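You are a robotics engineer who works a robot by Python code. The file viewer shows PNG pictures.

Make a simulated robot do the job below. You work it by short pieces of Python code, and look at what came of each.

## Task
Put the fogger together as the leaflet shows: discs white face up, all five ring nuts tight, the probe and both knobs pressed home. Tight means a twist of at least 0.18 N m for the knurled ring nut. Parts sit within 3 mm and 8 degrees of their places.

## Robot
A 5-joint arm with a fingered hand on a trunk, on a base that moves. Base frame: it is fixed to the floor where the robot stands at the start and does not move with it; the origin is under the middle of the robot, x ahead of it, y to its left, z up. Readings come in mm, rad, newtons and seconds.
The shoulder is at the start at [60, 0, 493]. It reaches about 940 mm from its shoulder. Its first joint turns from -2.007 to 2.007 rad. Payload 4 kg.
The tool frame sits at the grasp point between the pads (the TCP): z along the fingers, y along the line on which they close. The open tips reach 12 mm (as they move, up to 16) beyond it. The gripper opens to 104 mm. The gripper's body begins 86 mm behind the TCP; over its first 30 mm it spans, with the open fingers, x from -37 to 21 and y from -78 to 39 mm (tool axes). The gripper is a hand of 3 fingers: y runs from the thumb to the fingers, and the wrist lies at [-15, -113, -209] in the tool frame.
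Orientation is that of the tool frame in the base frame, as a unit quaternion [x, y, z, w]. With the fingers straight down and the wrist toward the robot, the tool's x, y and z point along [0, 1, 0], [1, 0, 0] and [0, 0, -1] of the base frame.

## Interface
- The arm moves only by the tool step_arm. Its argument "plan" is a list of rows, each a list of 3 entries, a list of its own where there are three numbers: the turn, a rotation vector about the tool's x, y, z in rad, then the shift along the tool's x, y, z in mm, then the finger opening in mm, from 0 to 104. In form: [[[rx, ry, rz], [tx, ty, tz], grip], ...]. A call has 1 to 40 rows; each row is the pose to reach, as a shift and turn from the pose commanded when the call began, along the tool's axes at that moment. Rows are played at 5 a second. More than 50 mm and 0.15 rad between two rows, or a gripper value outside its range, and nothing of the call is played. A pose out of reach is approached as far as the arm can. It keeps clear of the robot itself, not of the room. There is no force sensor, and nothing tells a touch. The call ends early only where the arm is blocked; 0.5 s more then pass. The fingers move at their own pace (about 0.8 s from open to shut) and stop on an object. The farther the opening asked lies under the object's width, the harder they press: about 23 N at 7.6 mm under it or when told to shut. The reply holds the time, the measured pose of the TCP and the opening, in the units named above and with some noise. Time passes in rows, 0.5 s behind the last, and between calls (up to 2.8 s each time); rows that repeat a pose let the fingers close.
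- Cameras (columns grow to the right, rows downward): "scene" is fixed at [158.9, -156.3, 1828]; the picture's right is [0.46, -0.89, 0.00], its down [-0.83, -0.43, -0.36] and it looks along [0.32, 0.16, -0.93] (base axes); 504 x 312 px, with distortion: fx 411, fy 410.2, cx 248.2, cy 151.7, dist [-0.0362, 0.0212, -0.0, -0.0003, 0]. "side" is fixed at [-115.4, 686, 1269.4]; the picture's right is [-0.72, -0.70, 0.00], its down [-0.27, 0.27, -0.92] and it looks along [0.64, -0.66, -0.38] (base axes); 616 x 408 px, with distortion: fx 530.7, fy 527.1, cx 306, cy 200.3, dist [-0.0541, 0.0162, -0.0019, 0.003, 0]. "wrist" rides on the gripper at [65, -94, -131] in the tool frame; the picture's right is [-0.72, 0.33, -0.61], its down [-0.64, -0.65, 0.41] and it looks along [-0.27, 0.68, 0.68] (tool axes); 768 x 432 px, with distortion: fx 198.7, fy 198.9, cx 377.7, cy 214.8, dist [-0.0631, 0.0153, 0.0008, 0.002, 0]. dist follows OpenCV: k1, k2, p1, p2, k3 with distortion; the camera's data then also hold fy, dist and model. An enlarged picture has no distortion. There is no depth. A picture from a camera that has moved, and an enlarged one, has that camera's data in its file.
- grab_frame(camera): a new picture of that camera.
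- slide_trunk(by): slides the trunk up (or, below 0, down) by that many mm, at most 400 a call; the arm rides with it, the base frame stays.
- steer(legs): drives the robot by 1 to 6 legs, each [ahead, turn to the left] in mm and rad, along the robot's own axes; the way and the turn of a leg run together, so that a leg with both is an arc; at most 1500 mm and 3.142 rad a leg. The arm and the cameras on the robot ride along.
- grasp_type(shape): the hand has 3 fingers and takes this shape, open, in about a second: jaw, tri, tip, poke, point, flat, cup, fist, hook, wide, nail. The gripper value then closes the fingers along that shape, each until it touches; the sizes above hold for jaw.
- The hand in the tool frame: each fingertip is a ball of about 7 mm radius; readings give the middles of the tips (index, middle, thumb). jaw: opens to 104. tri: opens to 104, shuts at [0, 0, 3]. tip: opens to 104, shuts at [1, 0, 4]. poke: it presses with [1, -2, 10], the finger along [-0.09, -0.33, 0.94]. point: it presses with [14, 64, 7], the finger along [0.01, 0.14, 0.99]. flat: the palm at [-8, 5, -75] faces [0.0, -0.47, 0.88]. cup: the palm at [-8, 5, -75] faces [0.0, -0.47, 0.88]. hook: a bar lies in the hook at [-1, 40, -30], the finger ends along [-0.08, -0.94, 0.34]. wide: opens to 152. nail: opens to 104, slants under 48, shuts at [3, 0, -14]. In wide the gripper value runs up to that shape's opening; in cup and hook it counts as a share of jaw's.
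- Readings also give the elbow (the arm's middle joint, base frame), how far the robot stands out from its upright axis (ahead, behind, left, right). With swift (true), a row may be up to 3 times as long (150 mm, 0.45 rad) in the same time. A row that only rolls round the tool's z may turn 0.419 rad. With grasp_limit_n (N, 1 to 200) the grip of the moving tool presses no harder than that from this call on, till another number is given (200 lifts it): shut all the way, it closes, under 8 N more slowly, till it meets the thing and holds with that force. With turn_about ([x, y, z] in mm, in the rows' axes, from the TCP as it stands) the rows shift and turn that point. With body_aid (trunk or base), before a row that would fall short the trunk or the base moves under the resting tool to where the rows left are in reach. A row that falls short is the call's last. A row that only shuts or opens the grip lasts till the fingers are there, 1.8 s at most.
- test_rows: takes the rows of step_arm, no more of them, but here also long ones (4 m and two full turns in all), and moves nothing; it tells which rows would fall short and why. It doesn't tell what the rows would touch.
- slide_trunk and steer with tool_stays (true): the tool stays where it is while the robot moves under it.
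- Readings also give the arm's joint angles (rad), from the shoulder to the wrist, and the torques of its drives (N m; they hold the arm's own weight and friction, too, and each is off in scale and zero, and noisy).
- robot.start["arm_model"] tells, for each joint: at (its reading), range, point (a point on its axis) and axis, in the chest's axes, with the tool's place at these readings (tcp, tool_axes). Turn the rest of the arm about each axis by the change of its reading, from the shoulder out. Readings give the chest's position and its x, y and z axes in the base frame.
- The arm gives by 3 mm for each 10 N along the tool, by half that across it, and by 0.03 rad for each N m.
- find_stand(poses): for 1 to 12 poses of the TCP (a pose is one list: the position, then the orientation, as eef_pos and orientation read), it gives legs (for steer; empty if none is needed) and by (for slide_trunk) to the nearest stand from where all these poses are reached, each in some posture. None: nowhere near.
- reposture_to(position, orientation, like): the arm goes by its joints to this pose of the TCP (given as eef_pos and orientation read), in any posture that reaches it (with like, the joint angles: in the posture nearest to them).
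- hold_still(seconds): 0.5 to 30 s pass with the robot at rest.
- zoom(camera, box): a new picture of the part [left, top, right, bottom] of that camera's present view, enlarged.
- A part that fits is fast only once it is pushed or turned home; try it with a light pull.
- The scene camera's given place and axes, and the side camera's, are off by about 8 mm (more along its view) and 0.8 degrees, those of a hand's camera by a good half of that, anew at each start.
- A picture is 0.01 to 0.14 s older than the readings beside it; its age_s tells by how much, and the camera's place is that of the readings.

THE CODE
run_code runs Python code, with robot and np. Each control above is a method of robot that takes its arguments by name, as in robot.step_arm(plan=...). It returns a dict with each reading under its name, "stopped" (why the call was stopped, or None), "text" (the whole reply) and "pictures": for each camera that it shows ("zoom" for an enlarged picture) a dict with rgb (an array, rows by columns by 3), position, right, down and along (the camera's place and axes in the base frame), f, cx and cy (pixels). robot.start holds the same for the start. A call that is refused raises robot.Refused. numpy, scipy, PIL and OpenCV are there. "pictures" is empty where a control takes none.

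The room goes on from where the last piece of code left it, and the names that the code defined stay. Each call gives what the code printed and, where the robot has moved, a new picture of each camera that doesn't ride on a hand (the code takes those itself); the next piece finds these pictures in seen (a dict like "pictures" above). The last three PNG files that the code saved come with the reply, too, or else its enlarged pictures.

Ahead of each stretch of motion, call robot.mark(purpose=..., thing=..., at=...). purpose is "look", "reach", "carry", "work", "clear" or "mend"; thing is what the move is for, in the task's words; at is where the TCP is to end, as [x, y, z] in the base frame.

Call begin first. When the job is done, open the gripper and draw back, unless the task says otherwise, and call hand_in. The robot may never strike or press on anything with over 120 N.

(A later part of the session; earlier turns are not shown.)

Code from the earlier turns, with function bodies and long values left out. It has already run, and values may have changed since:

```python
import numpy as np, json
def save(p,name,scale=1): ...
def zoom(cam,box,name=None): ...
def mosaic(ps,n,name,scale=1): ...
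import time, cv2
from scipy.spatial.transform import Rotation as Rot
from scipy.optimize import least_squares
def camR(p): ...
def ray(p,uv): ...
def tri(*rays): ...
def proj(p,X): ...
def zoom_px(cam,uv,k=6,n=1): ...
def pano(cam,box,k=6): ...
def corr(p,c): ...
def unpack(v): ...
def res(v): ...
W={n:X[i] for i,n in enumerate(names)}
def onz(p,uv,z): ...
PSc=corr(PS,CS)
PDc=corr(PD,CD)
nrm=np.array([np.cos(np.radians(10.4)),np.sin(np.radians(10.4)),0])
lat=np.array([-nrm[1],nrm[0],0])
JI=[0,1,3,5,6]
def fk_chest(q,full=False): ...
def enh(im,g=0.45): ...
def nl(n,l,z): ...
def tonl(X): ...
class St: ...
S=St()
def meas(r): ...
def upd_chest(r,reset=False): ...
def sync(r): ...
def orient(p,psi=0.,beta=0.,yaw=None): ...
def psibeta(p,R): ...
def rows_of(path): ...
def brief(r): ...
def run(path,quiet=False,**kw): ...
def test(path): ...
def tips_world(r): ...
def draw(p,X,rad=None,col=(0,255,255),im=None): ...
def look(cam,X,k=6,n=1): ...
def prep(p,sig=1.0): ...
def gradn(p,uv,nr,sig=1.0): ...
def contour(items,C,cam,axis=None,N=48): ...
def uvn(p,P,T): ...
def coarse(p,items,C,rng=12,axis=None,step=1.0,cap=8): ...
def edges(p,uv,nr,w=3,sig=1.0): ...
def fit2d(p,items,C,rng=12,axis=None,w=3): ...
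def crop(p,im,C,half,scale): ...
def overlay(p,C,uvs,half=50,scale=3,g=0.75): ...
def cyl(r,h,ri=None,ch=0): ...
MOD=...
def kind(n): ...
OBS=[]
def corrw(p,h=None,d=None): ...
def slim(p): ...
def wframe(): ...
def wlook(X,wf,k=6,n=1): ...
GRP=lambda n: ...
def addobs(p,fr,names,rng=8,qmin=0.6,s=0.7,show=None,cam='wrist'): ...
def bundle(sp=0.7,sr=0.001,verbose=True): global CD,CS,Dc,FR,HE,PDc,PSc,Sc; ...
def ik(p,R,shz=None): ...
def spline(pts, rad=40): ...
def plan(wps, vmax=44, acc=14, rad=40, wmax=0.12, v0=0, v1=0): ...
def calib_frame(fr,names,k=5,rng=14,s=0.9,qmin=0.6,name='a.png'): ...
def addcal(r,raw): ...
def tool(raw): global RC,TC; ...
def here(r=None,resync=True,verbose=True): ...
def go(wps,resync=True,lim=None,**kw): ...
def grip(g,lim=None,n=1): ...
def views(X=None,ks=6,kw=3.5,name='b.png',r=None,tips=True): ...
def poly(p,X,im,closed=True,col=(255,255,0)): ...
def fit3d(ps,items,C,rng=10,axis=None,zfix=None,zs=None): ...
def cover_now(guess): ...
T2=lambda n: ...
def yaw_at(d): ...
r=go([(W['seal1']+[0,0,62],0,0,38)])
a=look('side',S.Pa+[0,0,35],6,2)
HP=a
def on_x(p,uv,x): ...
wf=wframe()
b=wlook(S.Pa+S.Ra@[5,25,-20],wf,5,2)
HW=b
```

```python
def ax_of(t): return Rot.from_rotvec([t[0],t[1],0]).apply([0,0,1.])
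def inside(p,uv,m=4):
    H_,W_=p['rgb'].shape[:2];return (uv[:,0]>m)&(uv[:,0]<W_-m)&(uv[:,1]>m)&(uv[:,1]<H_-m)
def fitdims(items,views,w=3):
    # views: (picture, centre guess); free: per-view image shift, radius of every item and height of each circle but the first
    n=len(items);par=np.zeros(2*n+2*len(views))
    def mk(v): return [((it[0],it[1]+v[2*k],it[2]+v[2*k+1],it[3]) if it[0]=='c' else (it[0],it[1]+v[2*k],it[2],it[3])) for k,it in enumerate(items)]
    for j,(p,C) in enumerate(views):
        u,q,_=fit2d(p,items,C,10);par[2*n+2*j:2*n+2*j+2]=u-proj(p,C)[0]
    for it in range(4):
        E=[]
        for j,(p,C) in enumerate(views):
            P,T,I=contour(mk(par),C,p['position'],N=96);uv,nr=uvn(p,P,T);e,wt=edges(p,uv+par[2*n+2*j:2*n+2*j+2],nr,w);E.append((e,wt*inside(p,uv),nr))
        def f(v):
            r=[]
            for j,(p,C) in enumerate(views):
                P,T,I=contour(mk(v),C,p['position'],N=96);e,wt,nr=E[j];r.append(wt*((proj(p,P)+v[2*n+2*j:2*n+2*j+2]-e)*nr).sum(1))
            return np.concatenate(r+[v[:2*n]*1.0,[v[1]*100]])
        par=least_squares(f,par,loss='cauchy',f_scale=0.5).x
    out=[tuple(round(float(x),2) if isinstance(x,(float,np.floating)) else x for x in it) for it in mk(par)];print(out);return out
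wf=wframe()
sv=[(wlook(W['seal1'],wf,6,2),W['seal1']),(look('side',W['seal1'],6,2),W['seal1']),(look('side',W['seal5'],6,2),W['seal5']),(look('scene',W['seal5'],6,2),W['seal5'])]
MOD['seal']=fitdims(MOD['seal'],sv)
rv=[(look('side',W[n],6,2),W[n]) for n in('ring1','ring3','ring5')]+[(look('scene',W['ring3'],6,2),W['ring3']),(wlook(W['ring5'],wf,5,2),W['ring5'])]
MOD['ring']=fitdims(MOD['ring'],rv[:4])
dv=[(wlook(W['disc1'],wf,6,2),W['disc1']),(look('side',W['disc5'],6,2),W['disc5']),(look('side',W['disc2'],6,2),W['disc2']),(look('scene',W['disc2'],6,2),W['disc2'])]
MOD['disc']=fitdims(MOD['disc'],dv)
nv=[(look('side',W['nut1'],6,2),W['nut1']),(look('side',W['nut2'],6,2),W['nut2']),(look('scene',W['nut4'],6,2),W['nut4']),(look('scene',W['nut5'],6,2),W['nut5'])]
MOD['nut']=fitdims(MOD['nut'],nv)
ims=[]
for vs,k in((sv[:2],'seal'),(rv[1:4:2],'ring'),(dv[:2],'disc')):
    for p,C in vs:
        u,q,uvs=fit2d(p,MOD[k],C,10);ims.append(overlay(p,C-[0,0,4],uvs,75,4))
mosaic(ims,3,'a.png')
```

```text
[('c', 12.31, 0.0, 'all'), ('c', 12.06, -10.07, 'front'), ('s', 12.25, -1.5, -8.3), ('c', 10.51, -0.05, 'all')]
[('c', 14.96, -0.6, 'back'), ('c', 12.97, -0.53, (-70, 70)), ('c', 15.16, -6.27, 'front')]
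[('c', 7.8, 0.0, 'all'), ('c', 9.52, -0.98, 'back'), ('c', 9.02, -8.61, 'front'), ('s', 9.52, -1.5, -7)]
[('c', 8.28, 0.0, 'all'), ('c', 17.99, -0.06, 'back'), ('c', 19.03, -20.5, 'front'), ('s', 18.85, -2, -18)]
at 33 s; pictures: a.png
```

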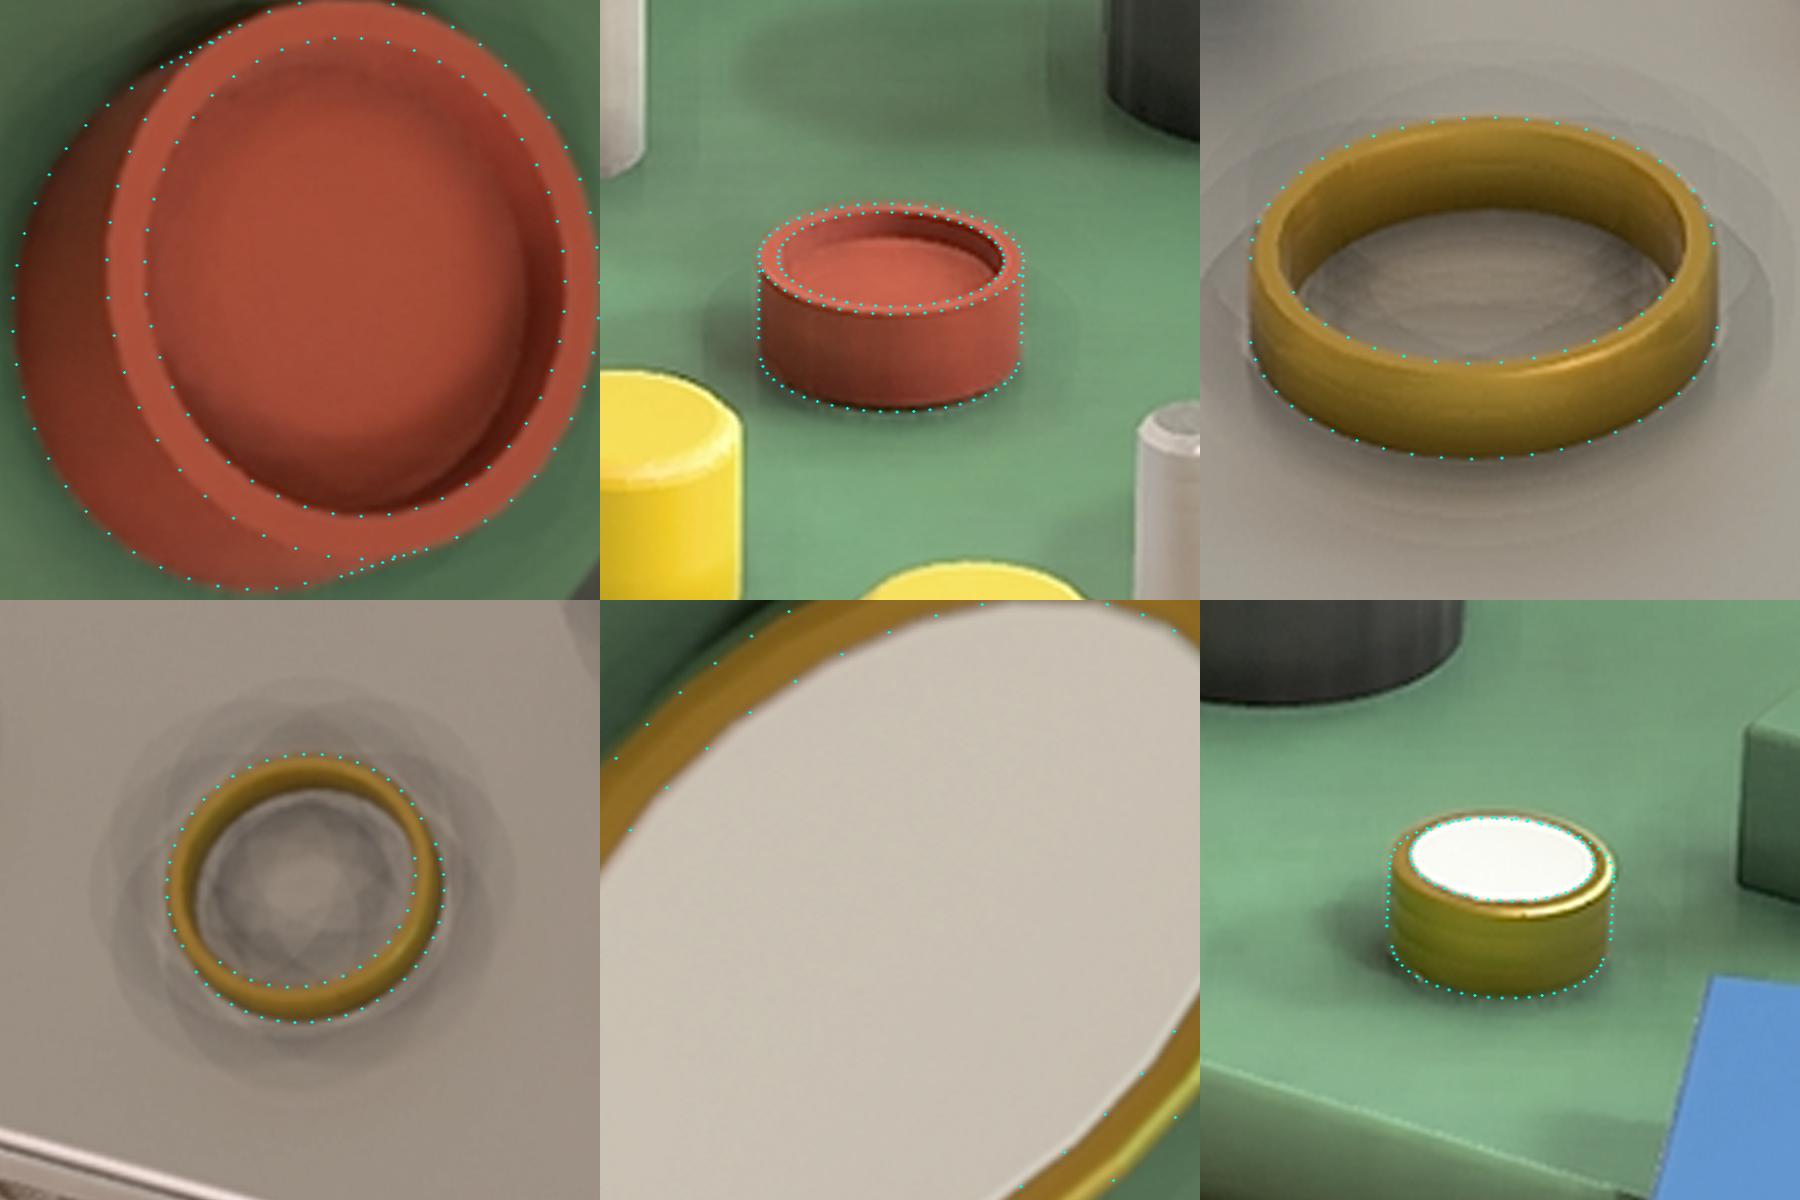

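```python
MOD['seal']=[('c',12.28,0,'all'),('c',12.15,-10.0,'front'),('s',12.25,-1.5,-8.3),('c',10.5,0,'all')]
MOD['disc']=[('c',7.6,0,'all'),('c',9.35,-0.8,'back'),('c',9.2,-8.4,'front'),('s',9.4,-1.5,-7)]
MOD['nut']=[('c',8.1,0,'all'),('c',18.2,0,'back'),('c',18.8,-20.2,'front'),('s',18.7,-2,-18)]
def joint(wps,fps,statics,free,iters=4,sp=1.0,sr=0.003,show=None,rng=16):
    """wps: wrist zooms of one standstill, fps: fixed-camera zooms; statics: [(items,C)], free: [dict(items,C,sd,tilt,sdt)] -> camera delta, free poses"""
    nf=len(free);v=np.zeros(6+5*nf)
    for k,o in enumerate(free): v[6+5*k+3:6+5*k+5]=o.get('t0',(0,0))
    v_0=v.copy()
    def cams(v): return [corrw(p,None,v[:6]) for p in wps]+list(fps)
    def objs(v): return [(it,C,None) for it,C in statics]+[(o['items'],o['C']+v[6+5*k:9+5*k],ax_of(v[9+5*k:11+5*k])) for k,o in enumerate(free)]
    pics=list(wps)+list(fps);pairs=[]
    for i,p in enumerate(cams(v)):
        for j,(it,C,ax) in enumerate(objs(v)):
            if i>=len(wps) and j<len(statics): continue
            if (C-p['position'])@p['along']<20: continue
            if inside(p,proj(p,contour(it,C,p['position'],ax)[0])).mean()>0.6: pairs.append((i,j))
    def prior(v):
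        r=[v[:3]/sr,v[3:6]/sp]
        for k,o in enumerate(free): r+=[v[6+5*k:9+5*k]/np.array(o.get('sd',3.)),(v[9+5*k:11+5*k]-v_0[9+5*k:11+5*k])/o.get('sdt',0.05)]
        return np.concatenate(r)
    sc=np.r_[[.001]*3,[1]*3,np.tile([1,1,1,.02,.02],nf)]
    for itn in range(iters):
        cs_,ob=cams(v),objs(v);E=[]
        for i,j in pairs:
            it,C,ax=ob[j];p=cs_[i];pp=pics[i];prep(pp,1.0) if itn else None
            P,T,I=contour(it,C,p['position'],ax,N=72);uv,nr=uvn(p,P,T);sh=np.zeros(2)
            if itn==0:
                q=dict(pp);q.update({a:p[a] for a in('position','right','down','along')})
                u,_,_=fit2d(q,it,C,rng if i<len(wps) else 9,ax,w=4);sh=u-proj(p,C)[0]
            e,wt=edges(pp,uv+sh,nr,4 if itn<2 else 2.5);E.append((e,wt*inside(p,uv),nr))
        def f(u,det=False):
            v=u*sc;cs_,ob=cams(v),objs(v);r=[]
            for (i,j),(e,wt,nr) in zip(pairs,E):
                it,C,ax=ob[j];P,T,I=contour(it,C,cs_[i]['position'],ax,N=72);r.append(((proj(cs_[i],P)-e)*nr).sum(1))
            if det: return r
            x=np.concatenate(r);k=2.0 if itn==0 else 0.8
            x=np.sign(x)*k*np.sqrt(np.log1p((x/k)**2))*np.concatenate([e[1] for e in E])*0.6
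            return np.r_[x,prior(v)]
        s=least_squares(f,v/sc,max_nfev=12);v=s.x*sc
    rr=f(s.x,True);Q={(i,j):round(float(np.mean((abs(r)<1.2)&(e[1]>.3))),2) for (i,j),r,e in zip(pairs,rr,E)}
    cs_,ob=cams(v),objs(v)
    if show is not None:
        for i,p in enumerate(cs_):
            uvs=[proj(p,contour(ob[j][0],ob[j][1],p['position'],ob[j][2])[0]) for a,j in pairs if a==i]
            im=enh(p['rgb'],0.75);z=1
            if i>=len(wps) and nf:
                im=overlay(p,ob[len(statics)][1]-[0,0,10],np.vstack(uvs) if uvs else [],108,2)
            else:
                for a in (np.vstack(uvs) if uvs else []): cv2.circle(im,(int(a[0]*16),int(a[1]*16)),14,(0,255,255),-1,cv2.LINE_AA,4)
            show.append(im)
    return v[:6],[(C,ax) for it,C,ax in ob[len(statics):]],Q
def true_tool(raw,d):
    P,R=tool(raw);Rd=Rot.from_rotvec(d[:3]).as_matrix();c=corrw({'raw':raw})['position']
    return c+d[3:]+Rd@(P-c),Rd@R
def locate(n,others=(),k=5,name='a.png'):
    wf=wframe();ps=[wlook(W[n],wf,k)];sh=[]
    d,_,Q=joint(ps,[],[(MOD[kind(m)],W[m]) for m in [n]+list(others)],[],show=sh)
    P,R=true_tool(wf['raw'],d);print('  seen: tool nl',tonl(P),'vs reading',tonl(P-S.Pa),Q)
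    if name: mosaic(sh,1,name)
    return P,R
P,R=locate('seal1',['knob1','sp2']);S.P=(P+S.Pa)/2
def gpos(X,dz,dy=0.,dx=0.):
    R=orient(X);return X+[0,0,dz]+R[:,1]*dy+R[:,0]*dx
tgt=gpos(W['seal1'],4.0,0,-0.3)
robot.mark(purpose='reach',thing='red seal',at=tgt.tolist())
r=go([(tgt+[0,0,30]-3*S.R[:,1],0,0,33),(tgt,0,0,33)],resync=False,vmax=25,acc=8,rad=15)
a,b=views(W['seal1'],7,4.5,tips=False)
```

```text
seen: tool nl [ 577.74 -222.07  835.77] vs reading [-0.45  0.05 -1.01] {(0, 0): 0.98, (0, 1): 0.85}
t 34.3 stop None tcp [ 609.3 -115.5  777.6] nl [ 578.44 -223.59  777.6 ] dP [-0.26 -1.1  -0.68] dR [-0.02  2.83 -2.98] w 32.5 tips [[-0.1, 23.9, 4.2], [-9.5, -4.0, -47.1], [0.1, -23.9, 2.9]] q [1.396, 0.552, 1.635, 0.311, 0.0] tq [-0.07, -11.91, -9.53, -0.51, 0.04] chest [-32.5, -199.9, 892.7]
{"joints allow a turn about the tool's z of": [0.0, 0.0]}
  actual nl [ 580.03 -224.67  778.6 ] dP(nl) [ 1.14 -2.11  0.32] dR(nl mrad) [ 0.07  3.58 -3.28]
at 34 s; pictures: scene, side, a.png, b.png
```

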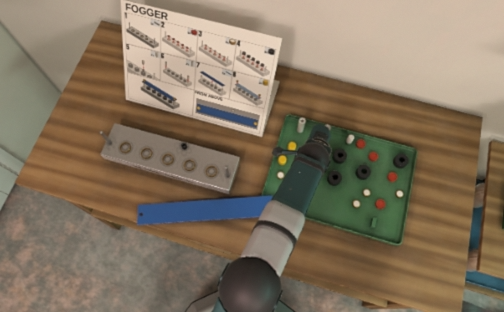

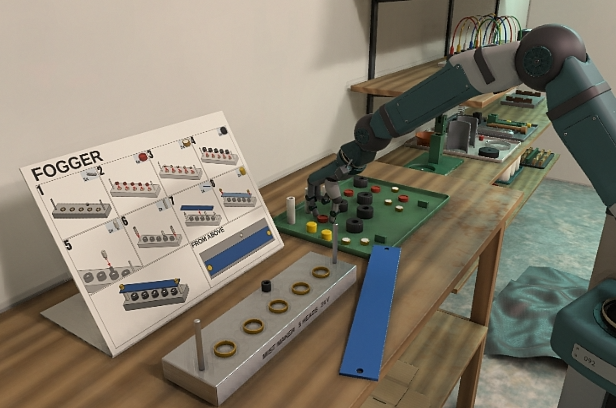

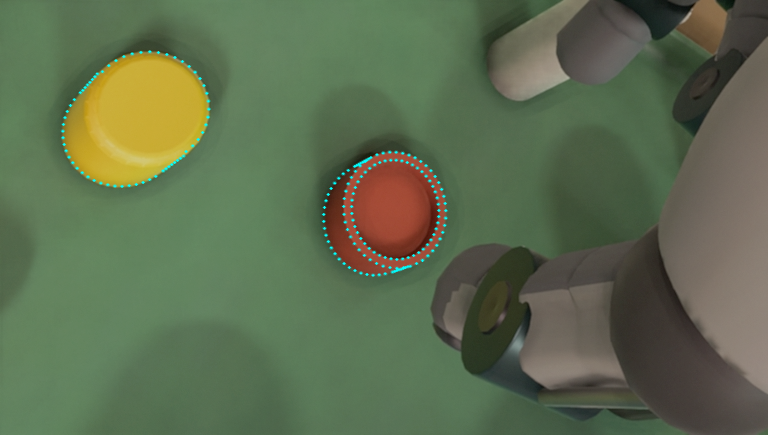

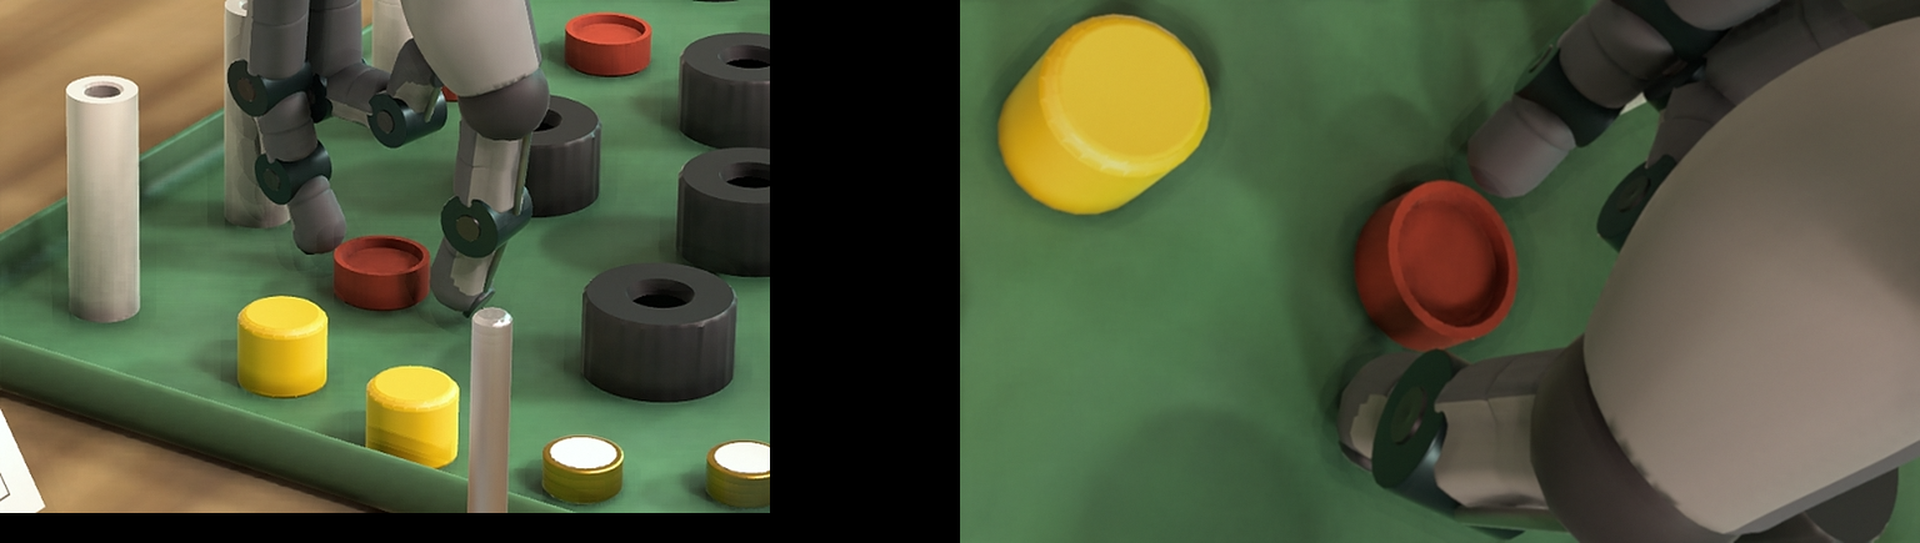

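```python
def hand_spheres(w):
    h=(max(w,0)+14)/2
    ch=[[((0.5,h,4.5),7),((1.5,34.3+(h-25)*.7,-8),8.5),((3.5,40.7+(h-25)*.2,-33),9.5),((8,32,-77),12)],
        [((-12,28,-75),11),((-12,31.7,-28),9.5),((-11,5,-29),8.5),((-10,-4,-47),7)],
        [((0,-h,4.5),8),((0,-38-(h-27)*.7,-16),10),((0,-40-(h-27)*.3,-49),12),((0,-27,-70),18),((0,-20,-90),15)],
        [((7,22,-82),15),((3,-50,-125),22)],[((-14,22,-82),14),((-20,-50,-125),22)],
        [((-15,-71,-153),45),((-15,-113,-209),52)],[((68,-100,-138),24),((25,-100,-175),14)]]
    C=[];r=[];L=[]
    for nm,c in zip(['index','middle','thumb','palm','palm','wrist','camera'],ch):
        for (a,ra),(b,rb) in zip(c[:-1],c[1:]):
            for t in np.linspace(0,1,6): C.append(np.array(a)*(1-t)+np.array(b)*t);r.append(ra*(1-t)+rb*t);L.append(nm)
    return np.array(C),np.array(r),L
RAD={'seal':12.3,'disc':9.5,'nut':19,'ring':15,'sp':9,'knob':11,'sock':8,'post':4,'probe':8}
lf=[W['l1'],W['l2'],W['l3'],W['l4']];LN=np.linalg.svd(np.array(lf)-np.mean(lf,0))[2][2];LN*=-np.sign(LN@nrm);LP=np.mean(lf,0)
ZB=W['ring3'][2]-6.3;ZF=W['seal2'][2]-10
EXTRA={'supL':(nl(428,-213,780.5),16),'supR':(nl(425,-413,780.5),16)}
def clearance(path,skip=(),w=None,held=None,top=4):
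    best={};prev=(S.P,S.R,S.grip);poses=[]
    for cur in path:
        rv=Rot.from_matrix(cur[1]@prev[1].T).as_rotvec()
        for t in(0.25,0.5,0.75,1): poses.append((prev[0]*(1-t)+cur[0]*t,Rot.from_rotvec(rv*t).as_matrix()@prev[1],prev[2]*(1-t)+cur[2]*t))
        prev=cur
    obst={n:(W[n],RAD[kind(n)]) for n in W if kind(n) in RAD and n not in skip};obst.update(EXTRA)
    for k,(p,R,g) in enumerate(poses):
        C,r,L=hand_spheres(g if w is None else w)
        if held: C=np.vstack([C,[[0,0,z] for z in np.linspace(4,held[1]-held[0],4)]]);r=np.r_[r,[held[0]]*4];L=L+['held']*4
        X=p+C@R.T;D={}
        for n,(c,rad) in obst.items():
            dr=np.hypot(X[:,0]-c[0],X[:,1]-c[1])-rad;dz=X[:,2]-c[2]
            D[n]=np.where((dr<0)&(dz<0),np.maximum(dr,dz),np.hypot(np.maximum(dr,0),np.maximum(dz,0)))-r
        n_,l_=X@nrm,X@lat
        D['leaflet']=np.sqrt(np.maximum((X-LP)@LN,0)**2+np.maximum(l_-305,0)**2+np.maximum(-80-l_,0)**2)-r
        D['base']=np.sqrt(np.maximum(abs(n_-441.7)-48.5,0)**2+np.maximum(abs(l_-144.5)-184,0)**2+np.maximum(X[:,2]-ZB,0)**2)-r
        D['floor']=X[:,2]-ZF-r
        for n,d in D.items():
            i=d.argmin()
            if n not in skip and(n not in best or d[i]<best[n][0]): best[n]=(round(float(d[i]),1),L[i],k//4)
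    out=sorted(best.items(),key=lambda a:a[1][0])[:top];print('  clearance',out);return out
def move(wps,resync=True,lim=None,skip=(),w=None,held=None,minc=0.5,**kw):
    path=plan(wps,**kw);c=clearance(path,skip,w,held)
    if c[0][1][0]<minc: raise RuntimeError('too close')
    r=run(path,**({'grasp_limit_n':lim} if lim else {}));here(r,resync);return r
r=grip(8,6)
def held_fit(items,guess,statics,name='a.png',kw=5,ks=6,sd=3.,sdt=0.06,t0=(0,0),extra=(),rng=16,cams=('side',),aim=None):
    wf=wframe();wps=[wlook(guess-[0,0,8] if aim is None else aim,wf,kw,2)]+[wlook(x,wf,5) for x in extra];fps=[look(c,guess,ks,2) for c in cams];sh=[]
    d,fr,Q=joint(wps,fps,statics,[dict(items=items,C=guess,sd=sd,sdt=sdt,t0=t0)],show=sh,rng=rng)
    P,R=true_tool(wf['raw'],d);C,ax=fr[0]
    print('  held nl',tonl(C),'tilt nl deg',np.degrees(tonl(ax)[:2]),'in tool',R.T@(C-P),'tool-reading',tonl(P-S.Pa),Q)
    if name: mosaic(sh,2,name)
    return C,ax,P,R
C,ax,P,R=held_fit(MOD['seal'],W['seal1'],[(MOD['knob'],W['knob1'])],kw=4)
```

```text
t 35.4 stop None tcp [ 609.3 -115.5  777.8] nl [ 578.44 -223.59  777.8 ] dP [-0.26 -1.1  -0.48] dR [-0.02  2.83 -2.98] w 15.5 tips [[0.5, 15.6, 4.9], [-9.3, -4.3, -51.8], [-0.1, -18.0, 3.2]] q [1.396, 0.552, 1.635, 0.312, 0.0] tq [-0.28, -11.74, -10.06, -0.48, 0.03] chest [-32.5, -199.9, 892.7]
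{"joints allow a turn about the tool's z of": [0.0, 0.0]}
  actual nl [ 579.83 -224.61  778.77] dP(nl) [ 0.93 -2.06  0.49] dR(nl mrad) [ 0.11  3.9  -3.31]
  held nl [ 578.64 -221.65  774.69] tilt nl deg [1.01 0.13] in tool [ 2.01 -0.81  3.02] tool-reading [-0.7   0.85 -1.07] {(0, 0): 0.9, (0, 1): 0.65, (1, 1): 0.57}
at 35 s; pictures: scene, side, a.png
```

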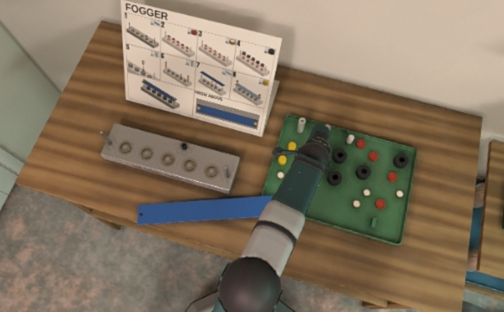

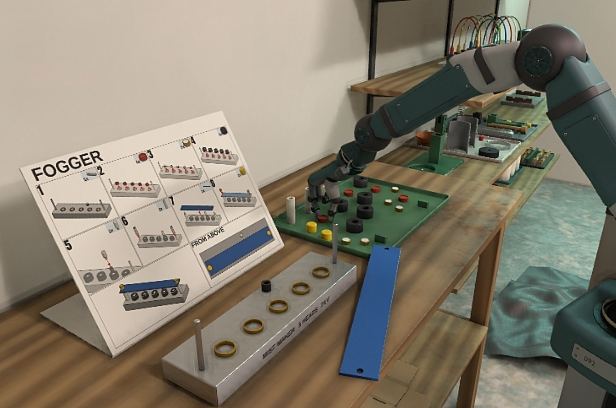

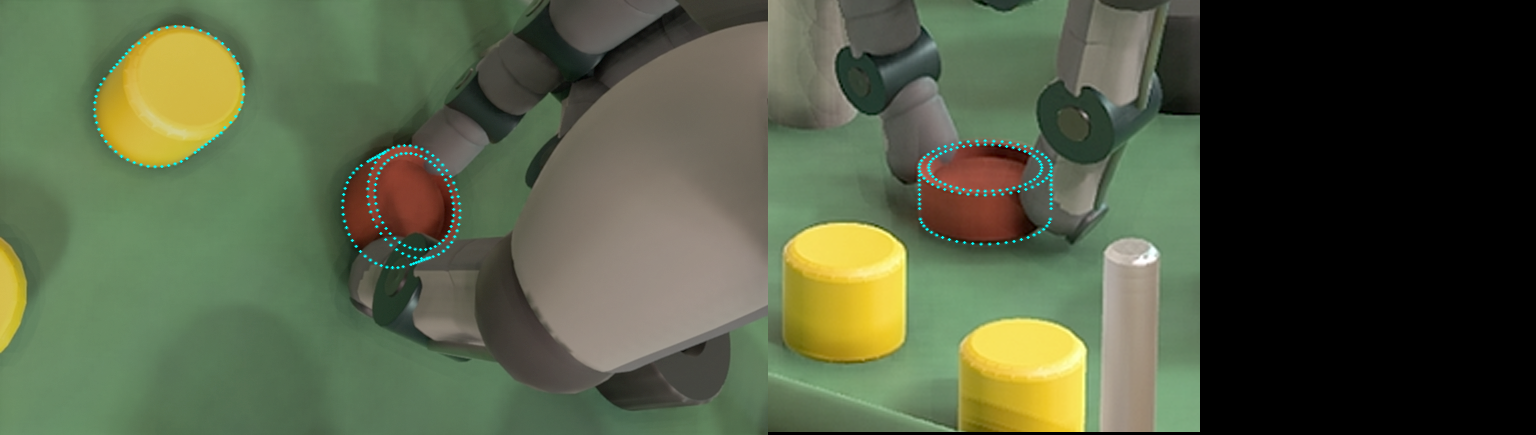

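```python
def over(X,hold,psi=0.):
    p=np.array(X,float)
    for i in range(3): p=X-orient(p,psi)@hold
    return p
S.hold=R.T@(C-P);S.P=0.5*(S.P+P)
del W['seal1'];OBSbak=list(OBS)
tgt=over(W['ring1']+[0,0,18],S.hold)
robot.mark(purpose='carry',thing='red seal into the first ring',at=(tgt-[0,0,12]).tolist())
up=S.P+[0,0,75]-6*S.R[:,1]
r=move([(up,0,0,8),(tgt+[0,0,32],0,0,8),(tgt,0,0,8)],w=18,held=(12.3,13),skip=('floor',),rad=[40,28],acc=12)
C,ax,P,R=held_fit(MOD['seal'],S.Pa+S.Ra@S.hold,[(MOD['ring'],W['ring1']),(MOD['ring'],W['ring2'])],kw=4.5)
print('off',tonl(C-W['ring1']))
```

```text
clearance [('ring1', (4.7, 'held', 16)), ('sp2', (5.5, 'index', 0)), ('base', (11.0, 'held', 16)), ('postL', (18.7, 'index', 16))]
t 39.3 stop None tcp [376.4 340.9 824.6] nl [431.76 267.35 824.6 ] dP [-0.5  -0.78  0.62] dR [-0.7  -1.87  1.57] w 16.7 tips [[-1.2, 16.1, 3.6], [-7.7, -3.1, -58.3], [-0.1, -18.0, 3.2]] q [0.557, 0.468, 1.627, 0.401, -0.003] tq [0.02, -11.54, -10.01, -0.52, 0.02] chest [-32.6, -199.9, 892.7]
{"joints allow a turn about the tool's z of": [0.0, 0.0]}
  actual nl [433.47 268.06 826.09] dP(nl) [1.08 0.03 2.11] dR(nl mrad) [-0.61 -1.7  -0.15]
  held nl [430.39 269.25 821.14] tilt nl deg [0.3  1.94] in tool [ 1.56 -0.34  3.57] tool-reading [-1.85  0.19 -1.39] {(0, 0): 0.62, (0, 2): 0.58, (1, 2): 0.73}
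off [-0.12  0.15 18.17]
at 39 s; pictures: scene, side, a.png
```

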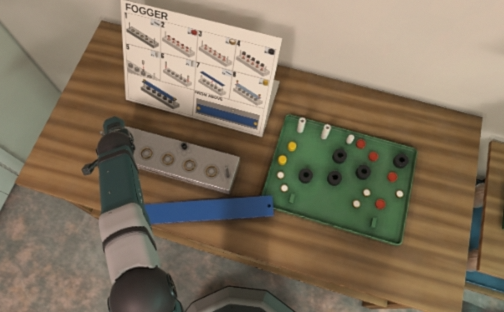

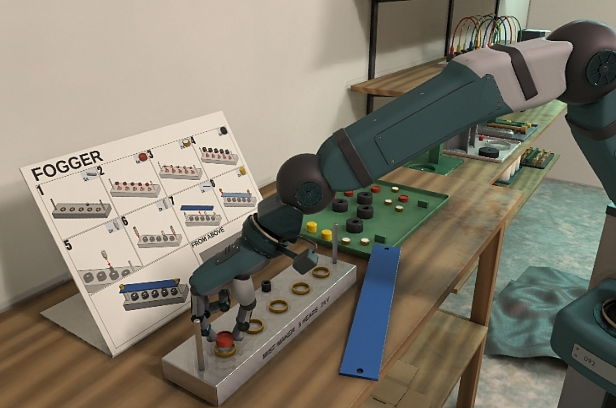

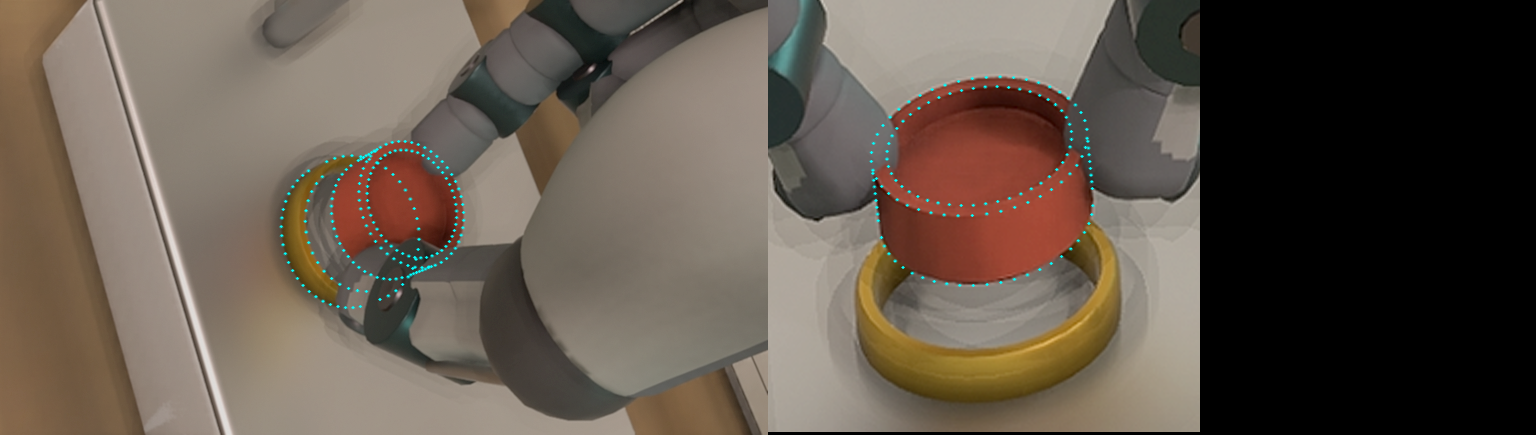

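```python
def here(r=None,resync=False,verbose=True):
    wf=wframe()
    if r is not None: addcal(r,wf['raw'])
    P,R=tool(wf['raw']);S.wf=wf
    if r is not None: P=(P+meas(r)[0])/2
    S.Pa,S.Ra=P,R
    if verbose: print('  read nl',tonl(P),'dP(nl)',tonl(P-S.P),'dR(nl mrad)',tonl(1e3*Rot.from_matrix(R@S.R.T).as_rotvec()))
    if resync: S.P=S.P+0.3*(P-S.P)
    return wf
def brief(r):
    print('t',r['time_s'],'stop',r['stopped'],'w',r['width'],'tips',r['fingertips'][0],r['fingertips'][2],'q',np.array(r['joint angles'])[JI].tolist(),'tq',np.array(r['joint torques'])[JI].tolist(),'z',r['chest position'][2])
def run(path,quiet=False,**kw):
    assert len(path)<=40
    r=robot.step_arm(plan=rows_of(path),**kw)
    S.P,S.R,S.grip=path[-1][0].copy(),path[-1][1].copy(),path[-1][2]
    upd_chest(r);S.r=r;S.log.append(('step',S.P.copy(),S.R.copy(),{k:v for k,v in r.items() if k not in('pictures','text')}))
    if not quiet or r['stopped']: brief(r)
    extra=[k for k in r if k not in robot.start and not k.startswith('joints allow')]
    if extra: print({k:r[k] for k in extra})
    if r['stopped']: raise RuntimeError('stopped: '+str(r['stopped']))
    return r
S.P=P.copy();S.hold=R.T@(C-P)
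bot=C-ax*10;dxy=(W['ring1']-bot)*[1,1,0]
tgt=S.P+dxy;tgt[2]=W['ring1'][2]+11.2
r=move([(tgt,0,0,8)],w=18,skip=('floor','ring1'),resync=False,acc=4)
C,ax,P,R=held_fit(MOD['seal'],S.P+S.R@S.hold,[(MOD['ring'],W['ring1'])],kw=4.5)
print('off',tonl(C-W['ring1']),'tool vs cmd',tonl(P-S.P))
```

```text
clearance [('base', (5.0, 'thumb', 3)), ('postL', (16.1, 'index', 3)), ('ring2', (29.4, 'thumb', 3)), ('ring3', (85.5, 'thumb', 3))]
t 40.5 stop None w 17.6 tips [0.1, 16.7, 3.8] [1.6, -16.8, 3.2] q [0.557, 0.482, 1.639, 0.374, -0.003] tq [0.0, -11.09, -9.94, -0.52, 0.02] z 892.7
  read nl [432.95 267.5  814.57] dP(nl) [ 1.15 -0.93  0.4 ] dR(nl mrad) [-0.9  -1.24 -0.62]
  held nl [430.76 269.9  810.99] tilt nl deg [2.26 1.8 ] in tool [ 2.31 -0.06  2.81] tool-reading [-0.69  0.63 -0.77] {(0, 0): 0.51, (0, 1): 0.59, (1, 1): 0.72}
off [0.26 0.8  8.02] tool vs cmd [ 0.45 -0.3  -0.37]
at 41 s; pictures: scene, side, a.png
```

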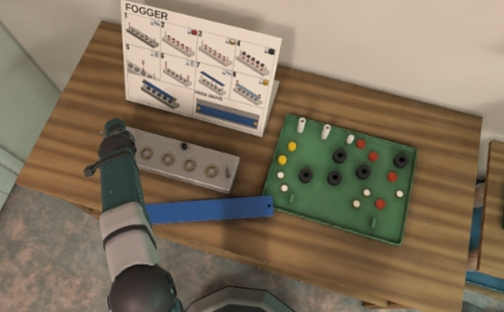

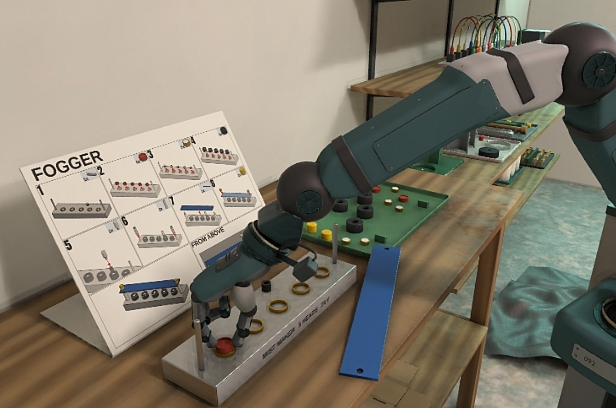

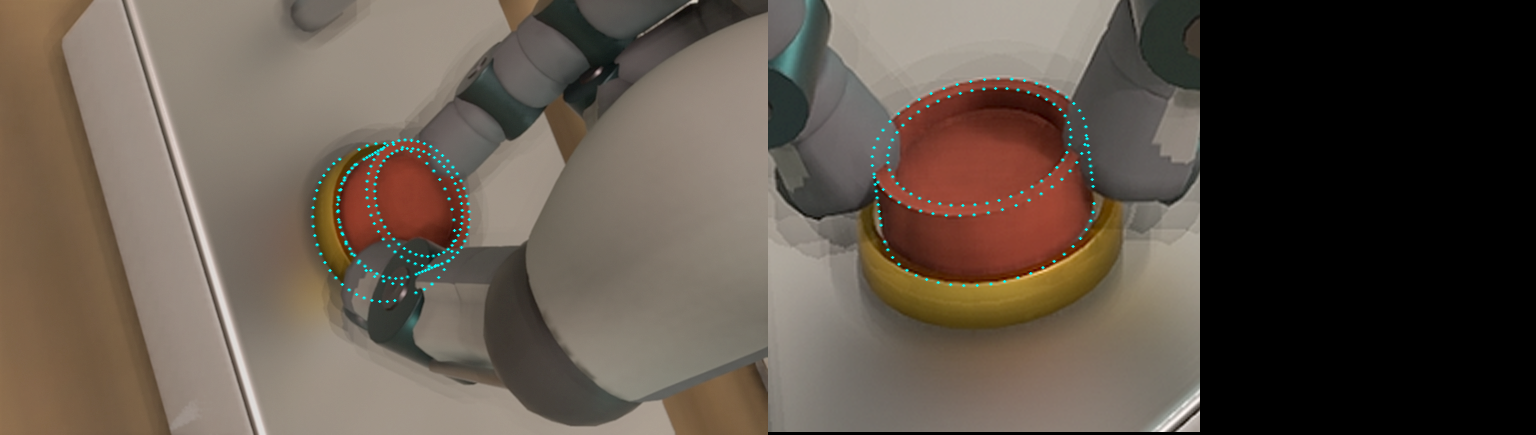

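```python
robot.mark(purpose='clear',thing='red seal',at=S.P.tolist())
r=grip(33)
C,ax,P,R=held_fit(MOD['seal'],W['ring1']+[0,0,3.7],[(MOD['ring'],W['ring1'])],kw=4.5,sd=1.5,rng=10)
print('off',tonl(C-W['ring1']))
```

```text
t 41.9 stop None w 30.8 tips [-0.5, 24.1, 5.2] [0.1, -25.4, 2.8] q [0.557, 0.482, 1.639, 0.375, -0.003] tq [-0.15, -11.26, -10.22, -0.47, 0.03] z 892.7
  read nl [432.86 267.45 814.45] dP(nl) [ 1.07 -0.98  0.28] dR(nl mrad) [-1.11 -0.92 -0.62]
  held nl [430.81 268.84 807.42] tilt nl deg [-0.08 -0.04] in tool [ 1.3  -0.16  6.69] tool-reading [-1.11  0.47 -0.33] {(0, 0): 0.7, (0, 1): 0.84, (1, 1): 0.86}
off [ 0.3  -0.26  4.46]
at 42 s; pictures: scene, side, a.png
```

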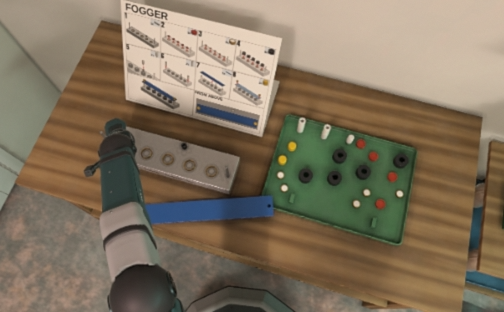

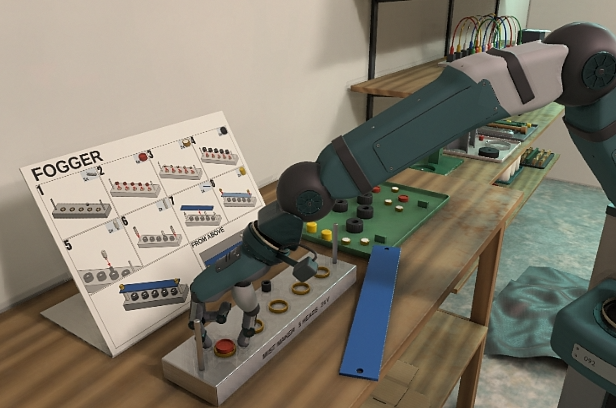

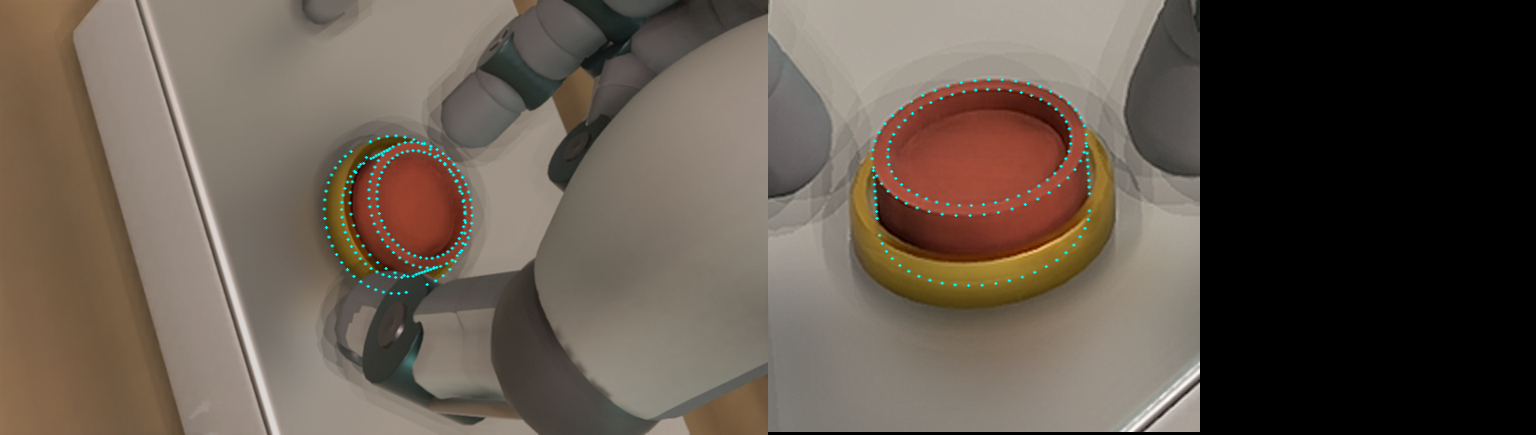

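```python
SEAT={1:C.copy()};S.P=P.copy()
RZ=tri(ray(PSc,(1061.5,626.5)),ray(PDc,(1384.5,550.5)))[0][2]
rimpts=[tonl(onz(PSc,uv,RZ)) for uv in [(1300,700),(1700,822),(1960,560),(1130,370),(1600,187),(1700,213),(1900,267)]];print(np.array(rimpts))
RIMB=[(388,665.5),(-505.5,-128)]
_cl0=clearance
def rim_clear(path,w=None):
    best=99
    for p,R,g in path:
        C,r,L=hand_spheres(g if w is None else w);X=p+C@R.T;n_,l_=X@nrm,X@lat
        dn=abs(n_-np.mean(RIMB[0]))-np.ptp(RIMB[0])/2;dl=abs(l_-np.mean(RIMB[1]))-np.ptp(RIMB[1])/2
        sd=np.where((dn<0)&(dl<0),np.maximum(dn,dl),np.hypot(np.maximum(dn,0),np.maximum(dl,0)))
        best=min(best,(np.hypot(np.maximum(abs(sd)-1.5,0),np.maximum(X[:,2]-RZ,0))-r).min())
    return best
def reach(n,thing,opening,dz=4.0,dy=0.,dx=0.,zc=852,stop=0,psi=0.,skip=(),minc=0.5,via=None,lift=None):
    X=W[n];Rg=orient(X,psi);tgt=X+[0,0,dz]+Rg[:,1]*dy+Rg[:,0]*dx
    robot.mark(purpose='reach',thing=thing,at=tgt.tolist())
    ps0=psibeta(S.P,S.R)[0]
    up=S.P.copy();up[2]=lift or zc;ab=tgt.copy();ab[2]=zc
    wps=[(up,ps0,0,S.grip)]+(via or [])+[(ab,psi,0,opening),(tgt+[0,0,stop],psi,0,opening)]
    print('  rim',round(rim_clear([(tgt,Rg,opening)]),1))
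    r=move(wps,resync=False,skip=(n,'floor')+tuple(skip),rad=[25]+[60]*len(via or [])+[42],acc=11,minc=minc);S.tgt=tgt;S.psi=psi
    return r
W['s1']=SEAT[1]
r=reach('seal2','red seal',31,dy=-1.0,stop=22,zc=862)
P,R=locate('seal2',['probe','nut3']);print('tool vs cmd',tonl(P-S.P))
a,b=views(W['seal2']+[0,0,12],7,4.5,tips=True)
```

```text
[[ 388.26 -239.79  773.54]
 [ 385.52 -416.17  773.54]
 [ 532.43 -505.37  773.54]
 [ 514.74 -128.43  773.54]
 [ 665.79 -316.49  773.54]
 [ 665.87 -364.03  773.54]
 [ 665.02 -458.01  773.54]]
  rim -0.9
  clearance [('ring1', (3.5, 'thumb', 0)), ('base', (6.3, 'thumb', 0)), ('probe', (16.6, 'thumb', 19)), ('postL', (16.8, 'index', 0))]
t 46.6 stop None w 29.9 tips [-0.5, 24.1, 5.2] [0.8, -24.7, 2.7] q [1.555, 0.764, 1.206, 0.527, -0.002] tq [-0.2, -13.63, -11.13, -0.42, 0.02] z 892.7
  read nl [ 635.28 -348.59  799.81] dP(nl) [ 0.88  0.76 -0.47] dR(nl mrad) [-1.04 -0.46  1.36]
  seen: tool nl [ 634.33 -349.02  799.19] vs reading [-0.95 -0.43 -0.62] {(0, 0): 0.77, (0, 1): 0.76}
tool vs cmd [-0.07  0.33 -1.09]
at 47 s; pictures: scene, side, a.png, b.png
```

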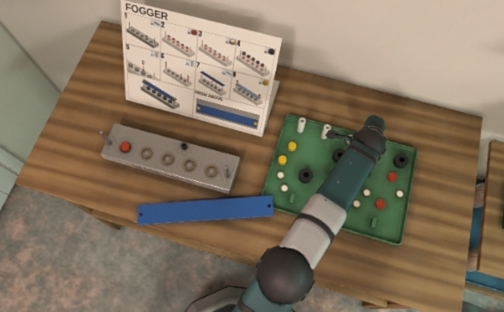

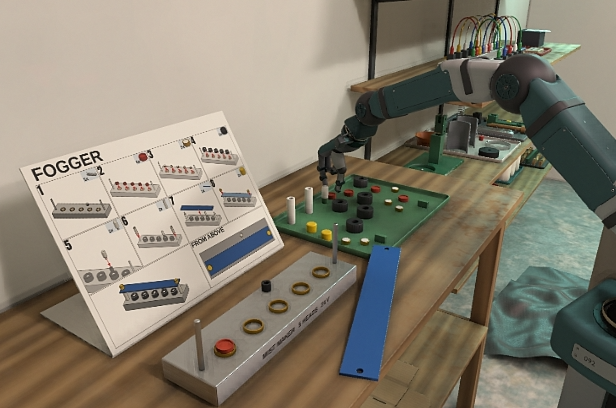

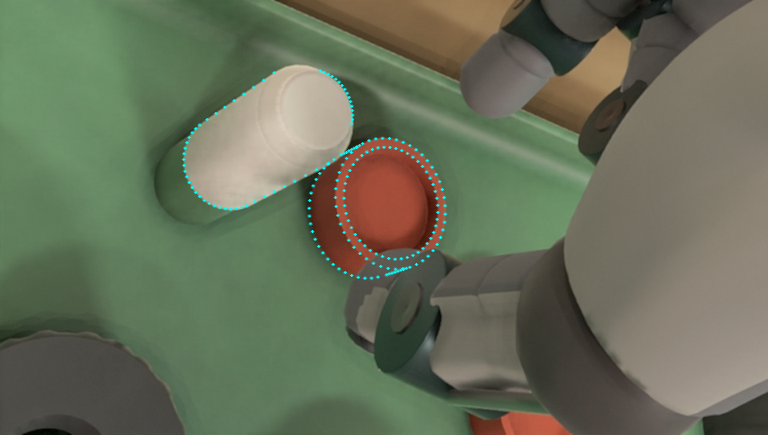

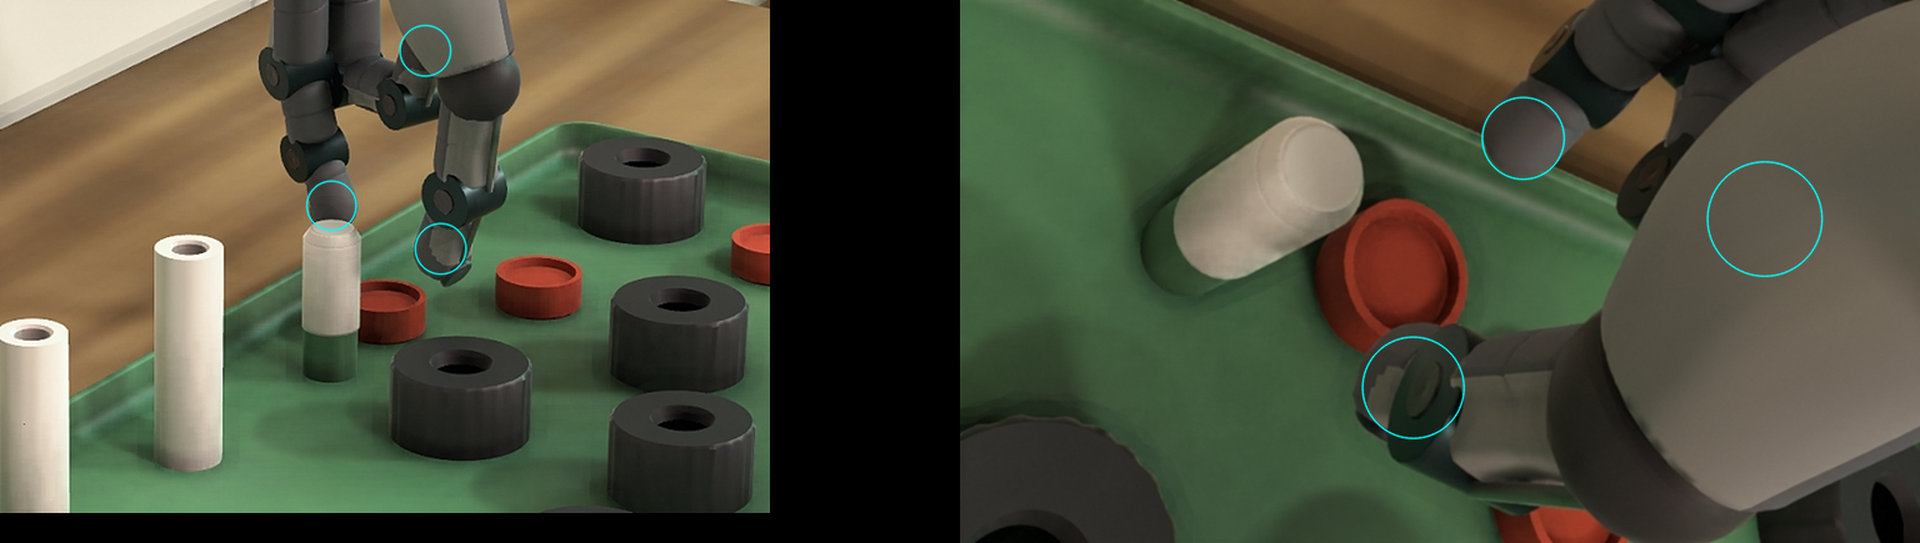

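```python
S.P=P.copy()
tgt=gpos(W['seal2'],4.0,-3.0,0)
r=move([(tgt,0,0,31)],resync=False,skip=('seal2','floor'),acc=7)
r=grip(8,6)
C,ax,P,R=held_fit(MOD['seal'],W['seal2']-2*S.R[:,1],[(MOD['probe'],W['probe'])],kw=4.5,name='b.png')
def carry(n,thing,dest,items,statics,held,w,zc=852,psi=0.,skip=(),back=0,name='a.png',end=None,via=None,**kw):
    S.hold=S.Rv.T@(S.C-S.Pv);S.P=0.5*(S.P+S.Pv)
    if n in W: del W[n]
    tgt=over(dest,S.hold,psi);robot.mark(purpose='carry',thing=thing,at=(tgt-[0,0,end or 11]).tolist())
    up=S.P-back*S.R[:,1];up[2]=zc;ab=tgt.copy();ab[2]=max(zc,tgt[2]+20)
    ps0=psibeta(S.P,S.R)[0]
    r=move([(up,ps0,0,S.grip)]+(via or [])+[(ab,psi,0,S.grip),(tgt,psi,0,S.grip)],w=w,held=held,skip=('floor',)+tuple(skip),rad=[35]+[60]*len(via or [])+[25],acc=11,resync=False)
    S.psi=psi
    return hfit(items,S.P+S.R@S.hold,statics,name=name,**kw)
def hfit(items,guess,statics,**kw):
    kw.setdefault('kw',4.5)
    S.C,S.ax,S.Pv,S.Rv=held_fit(items,guess,statics,**kw);print('  tool-cmd',tonl(S.Pv-S.P));return S.C,S.ax
S.C,S.ax,S.Pv,S.Rv=C,ax,P,R
if 14<r['width']<22 and np.degrees(np.hypot(*ax[:2]))<5:
    C,ax=carry('seal2','red seal into the second ring',W['ring2']+[0,0,18],MOD['seal'],[(MOD['ring'],W['ring2'])],(12.3,13),18,zc=862)
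    print('off bottom',tonl(C-10*ax-W['ring2']))
```

```text
clearance [('nut3', (15.2, 'thumb', 3)), ('probe', (16.4, 'thumb', 0)), ('seal3', (28.6, 'thumb', 3)), ('nut4', (29.6, 'thumb', 3))]
t 47.7 stop None w 29.4 tips [0.3, 21.0, 3.5] [0.8, -24.7, 2.7] q [1.557, 0.782, 1.234, 0.48, -0.002] tq [-0.62, -13.44, -10.33, -0.55, 0.05] z 892.7
  read nl [ 633.23 -349.21  779.78] dP(nl) [ 0.73 -0.5   1.5 ] dR(nl mrad) [-1.21  0.65 -1.3 ]
t 48.8 stop None w 18.5 tips [0.8, 15.9, 3.6] [-0.7, -18.8, 3.1] q [1.557, 0.782, 1.234, 0.482, -0.002] tq [-0.35, -14.05, -10.39, -0.45, 0.04] z 892.7
  read nl [ 633.48 -349.24  779.66] dP(nl) [ 0.97 -0.53  1.38] dR(nl mrad) [-1.06  1.22 -1.01]
  held nl [ 632.12 -348.63  774.64] tilt nl deg [-1.61  1.8 ] in tool [-0.09 -0.81  4.58] tool-reading [-0.54  0.43 -0.45] {(0, 0): 0.93, (0, 1): 0.64, (1, 1): 0.41}
  clearance [('ring2', (6.3, 'held', 19)), ('base', (12.6, 'held', 19)), ('probe', (13.2, 'held', 0)), ('nut3', (19.1, 'thumb', 0))]
t 53.2 stop None w 12.0 tips [0.8, 10.7, 4.4] [0.0, -14.4, 3.4] q [0.637, 0.367, 1.777, 0.356, 0.0] tq [-0.48, -10.34, -9.75, -0.52, 0.05] z 892.7
  read nl [431.03 206.56 826.  ] dP(nl) [ 0.13 -1.17  0.46] dR(nl mrad) [-1.81  4.36 -2.07]
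  held nl [424.06 207.31 820.8 ] tilt nl deg [0.98 0.47] in tool [ 3.65 -5.24  5.19] tool-reading [-0.56  0.65 -0.05] {(0, 0): 0.72, (0, 1): 0.41, (1, 1): 0.36}
  tool-cmd [-0.43 -0.51  0.41]
off bottom [-6.39  0.04  7.83]
at 53 s; pictures: scene, side, b.png, a.png
```

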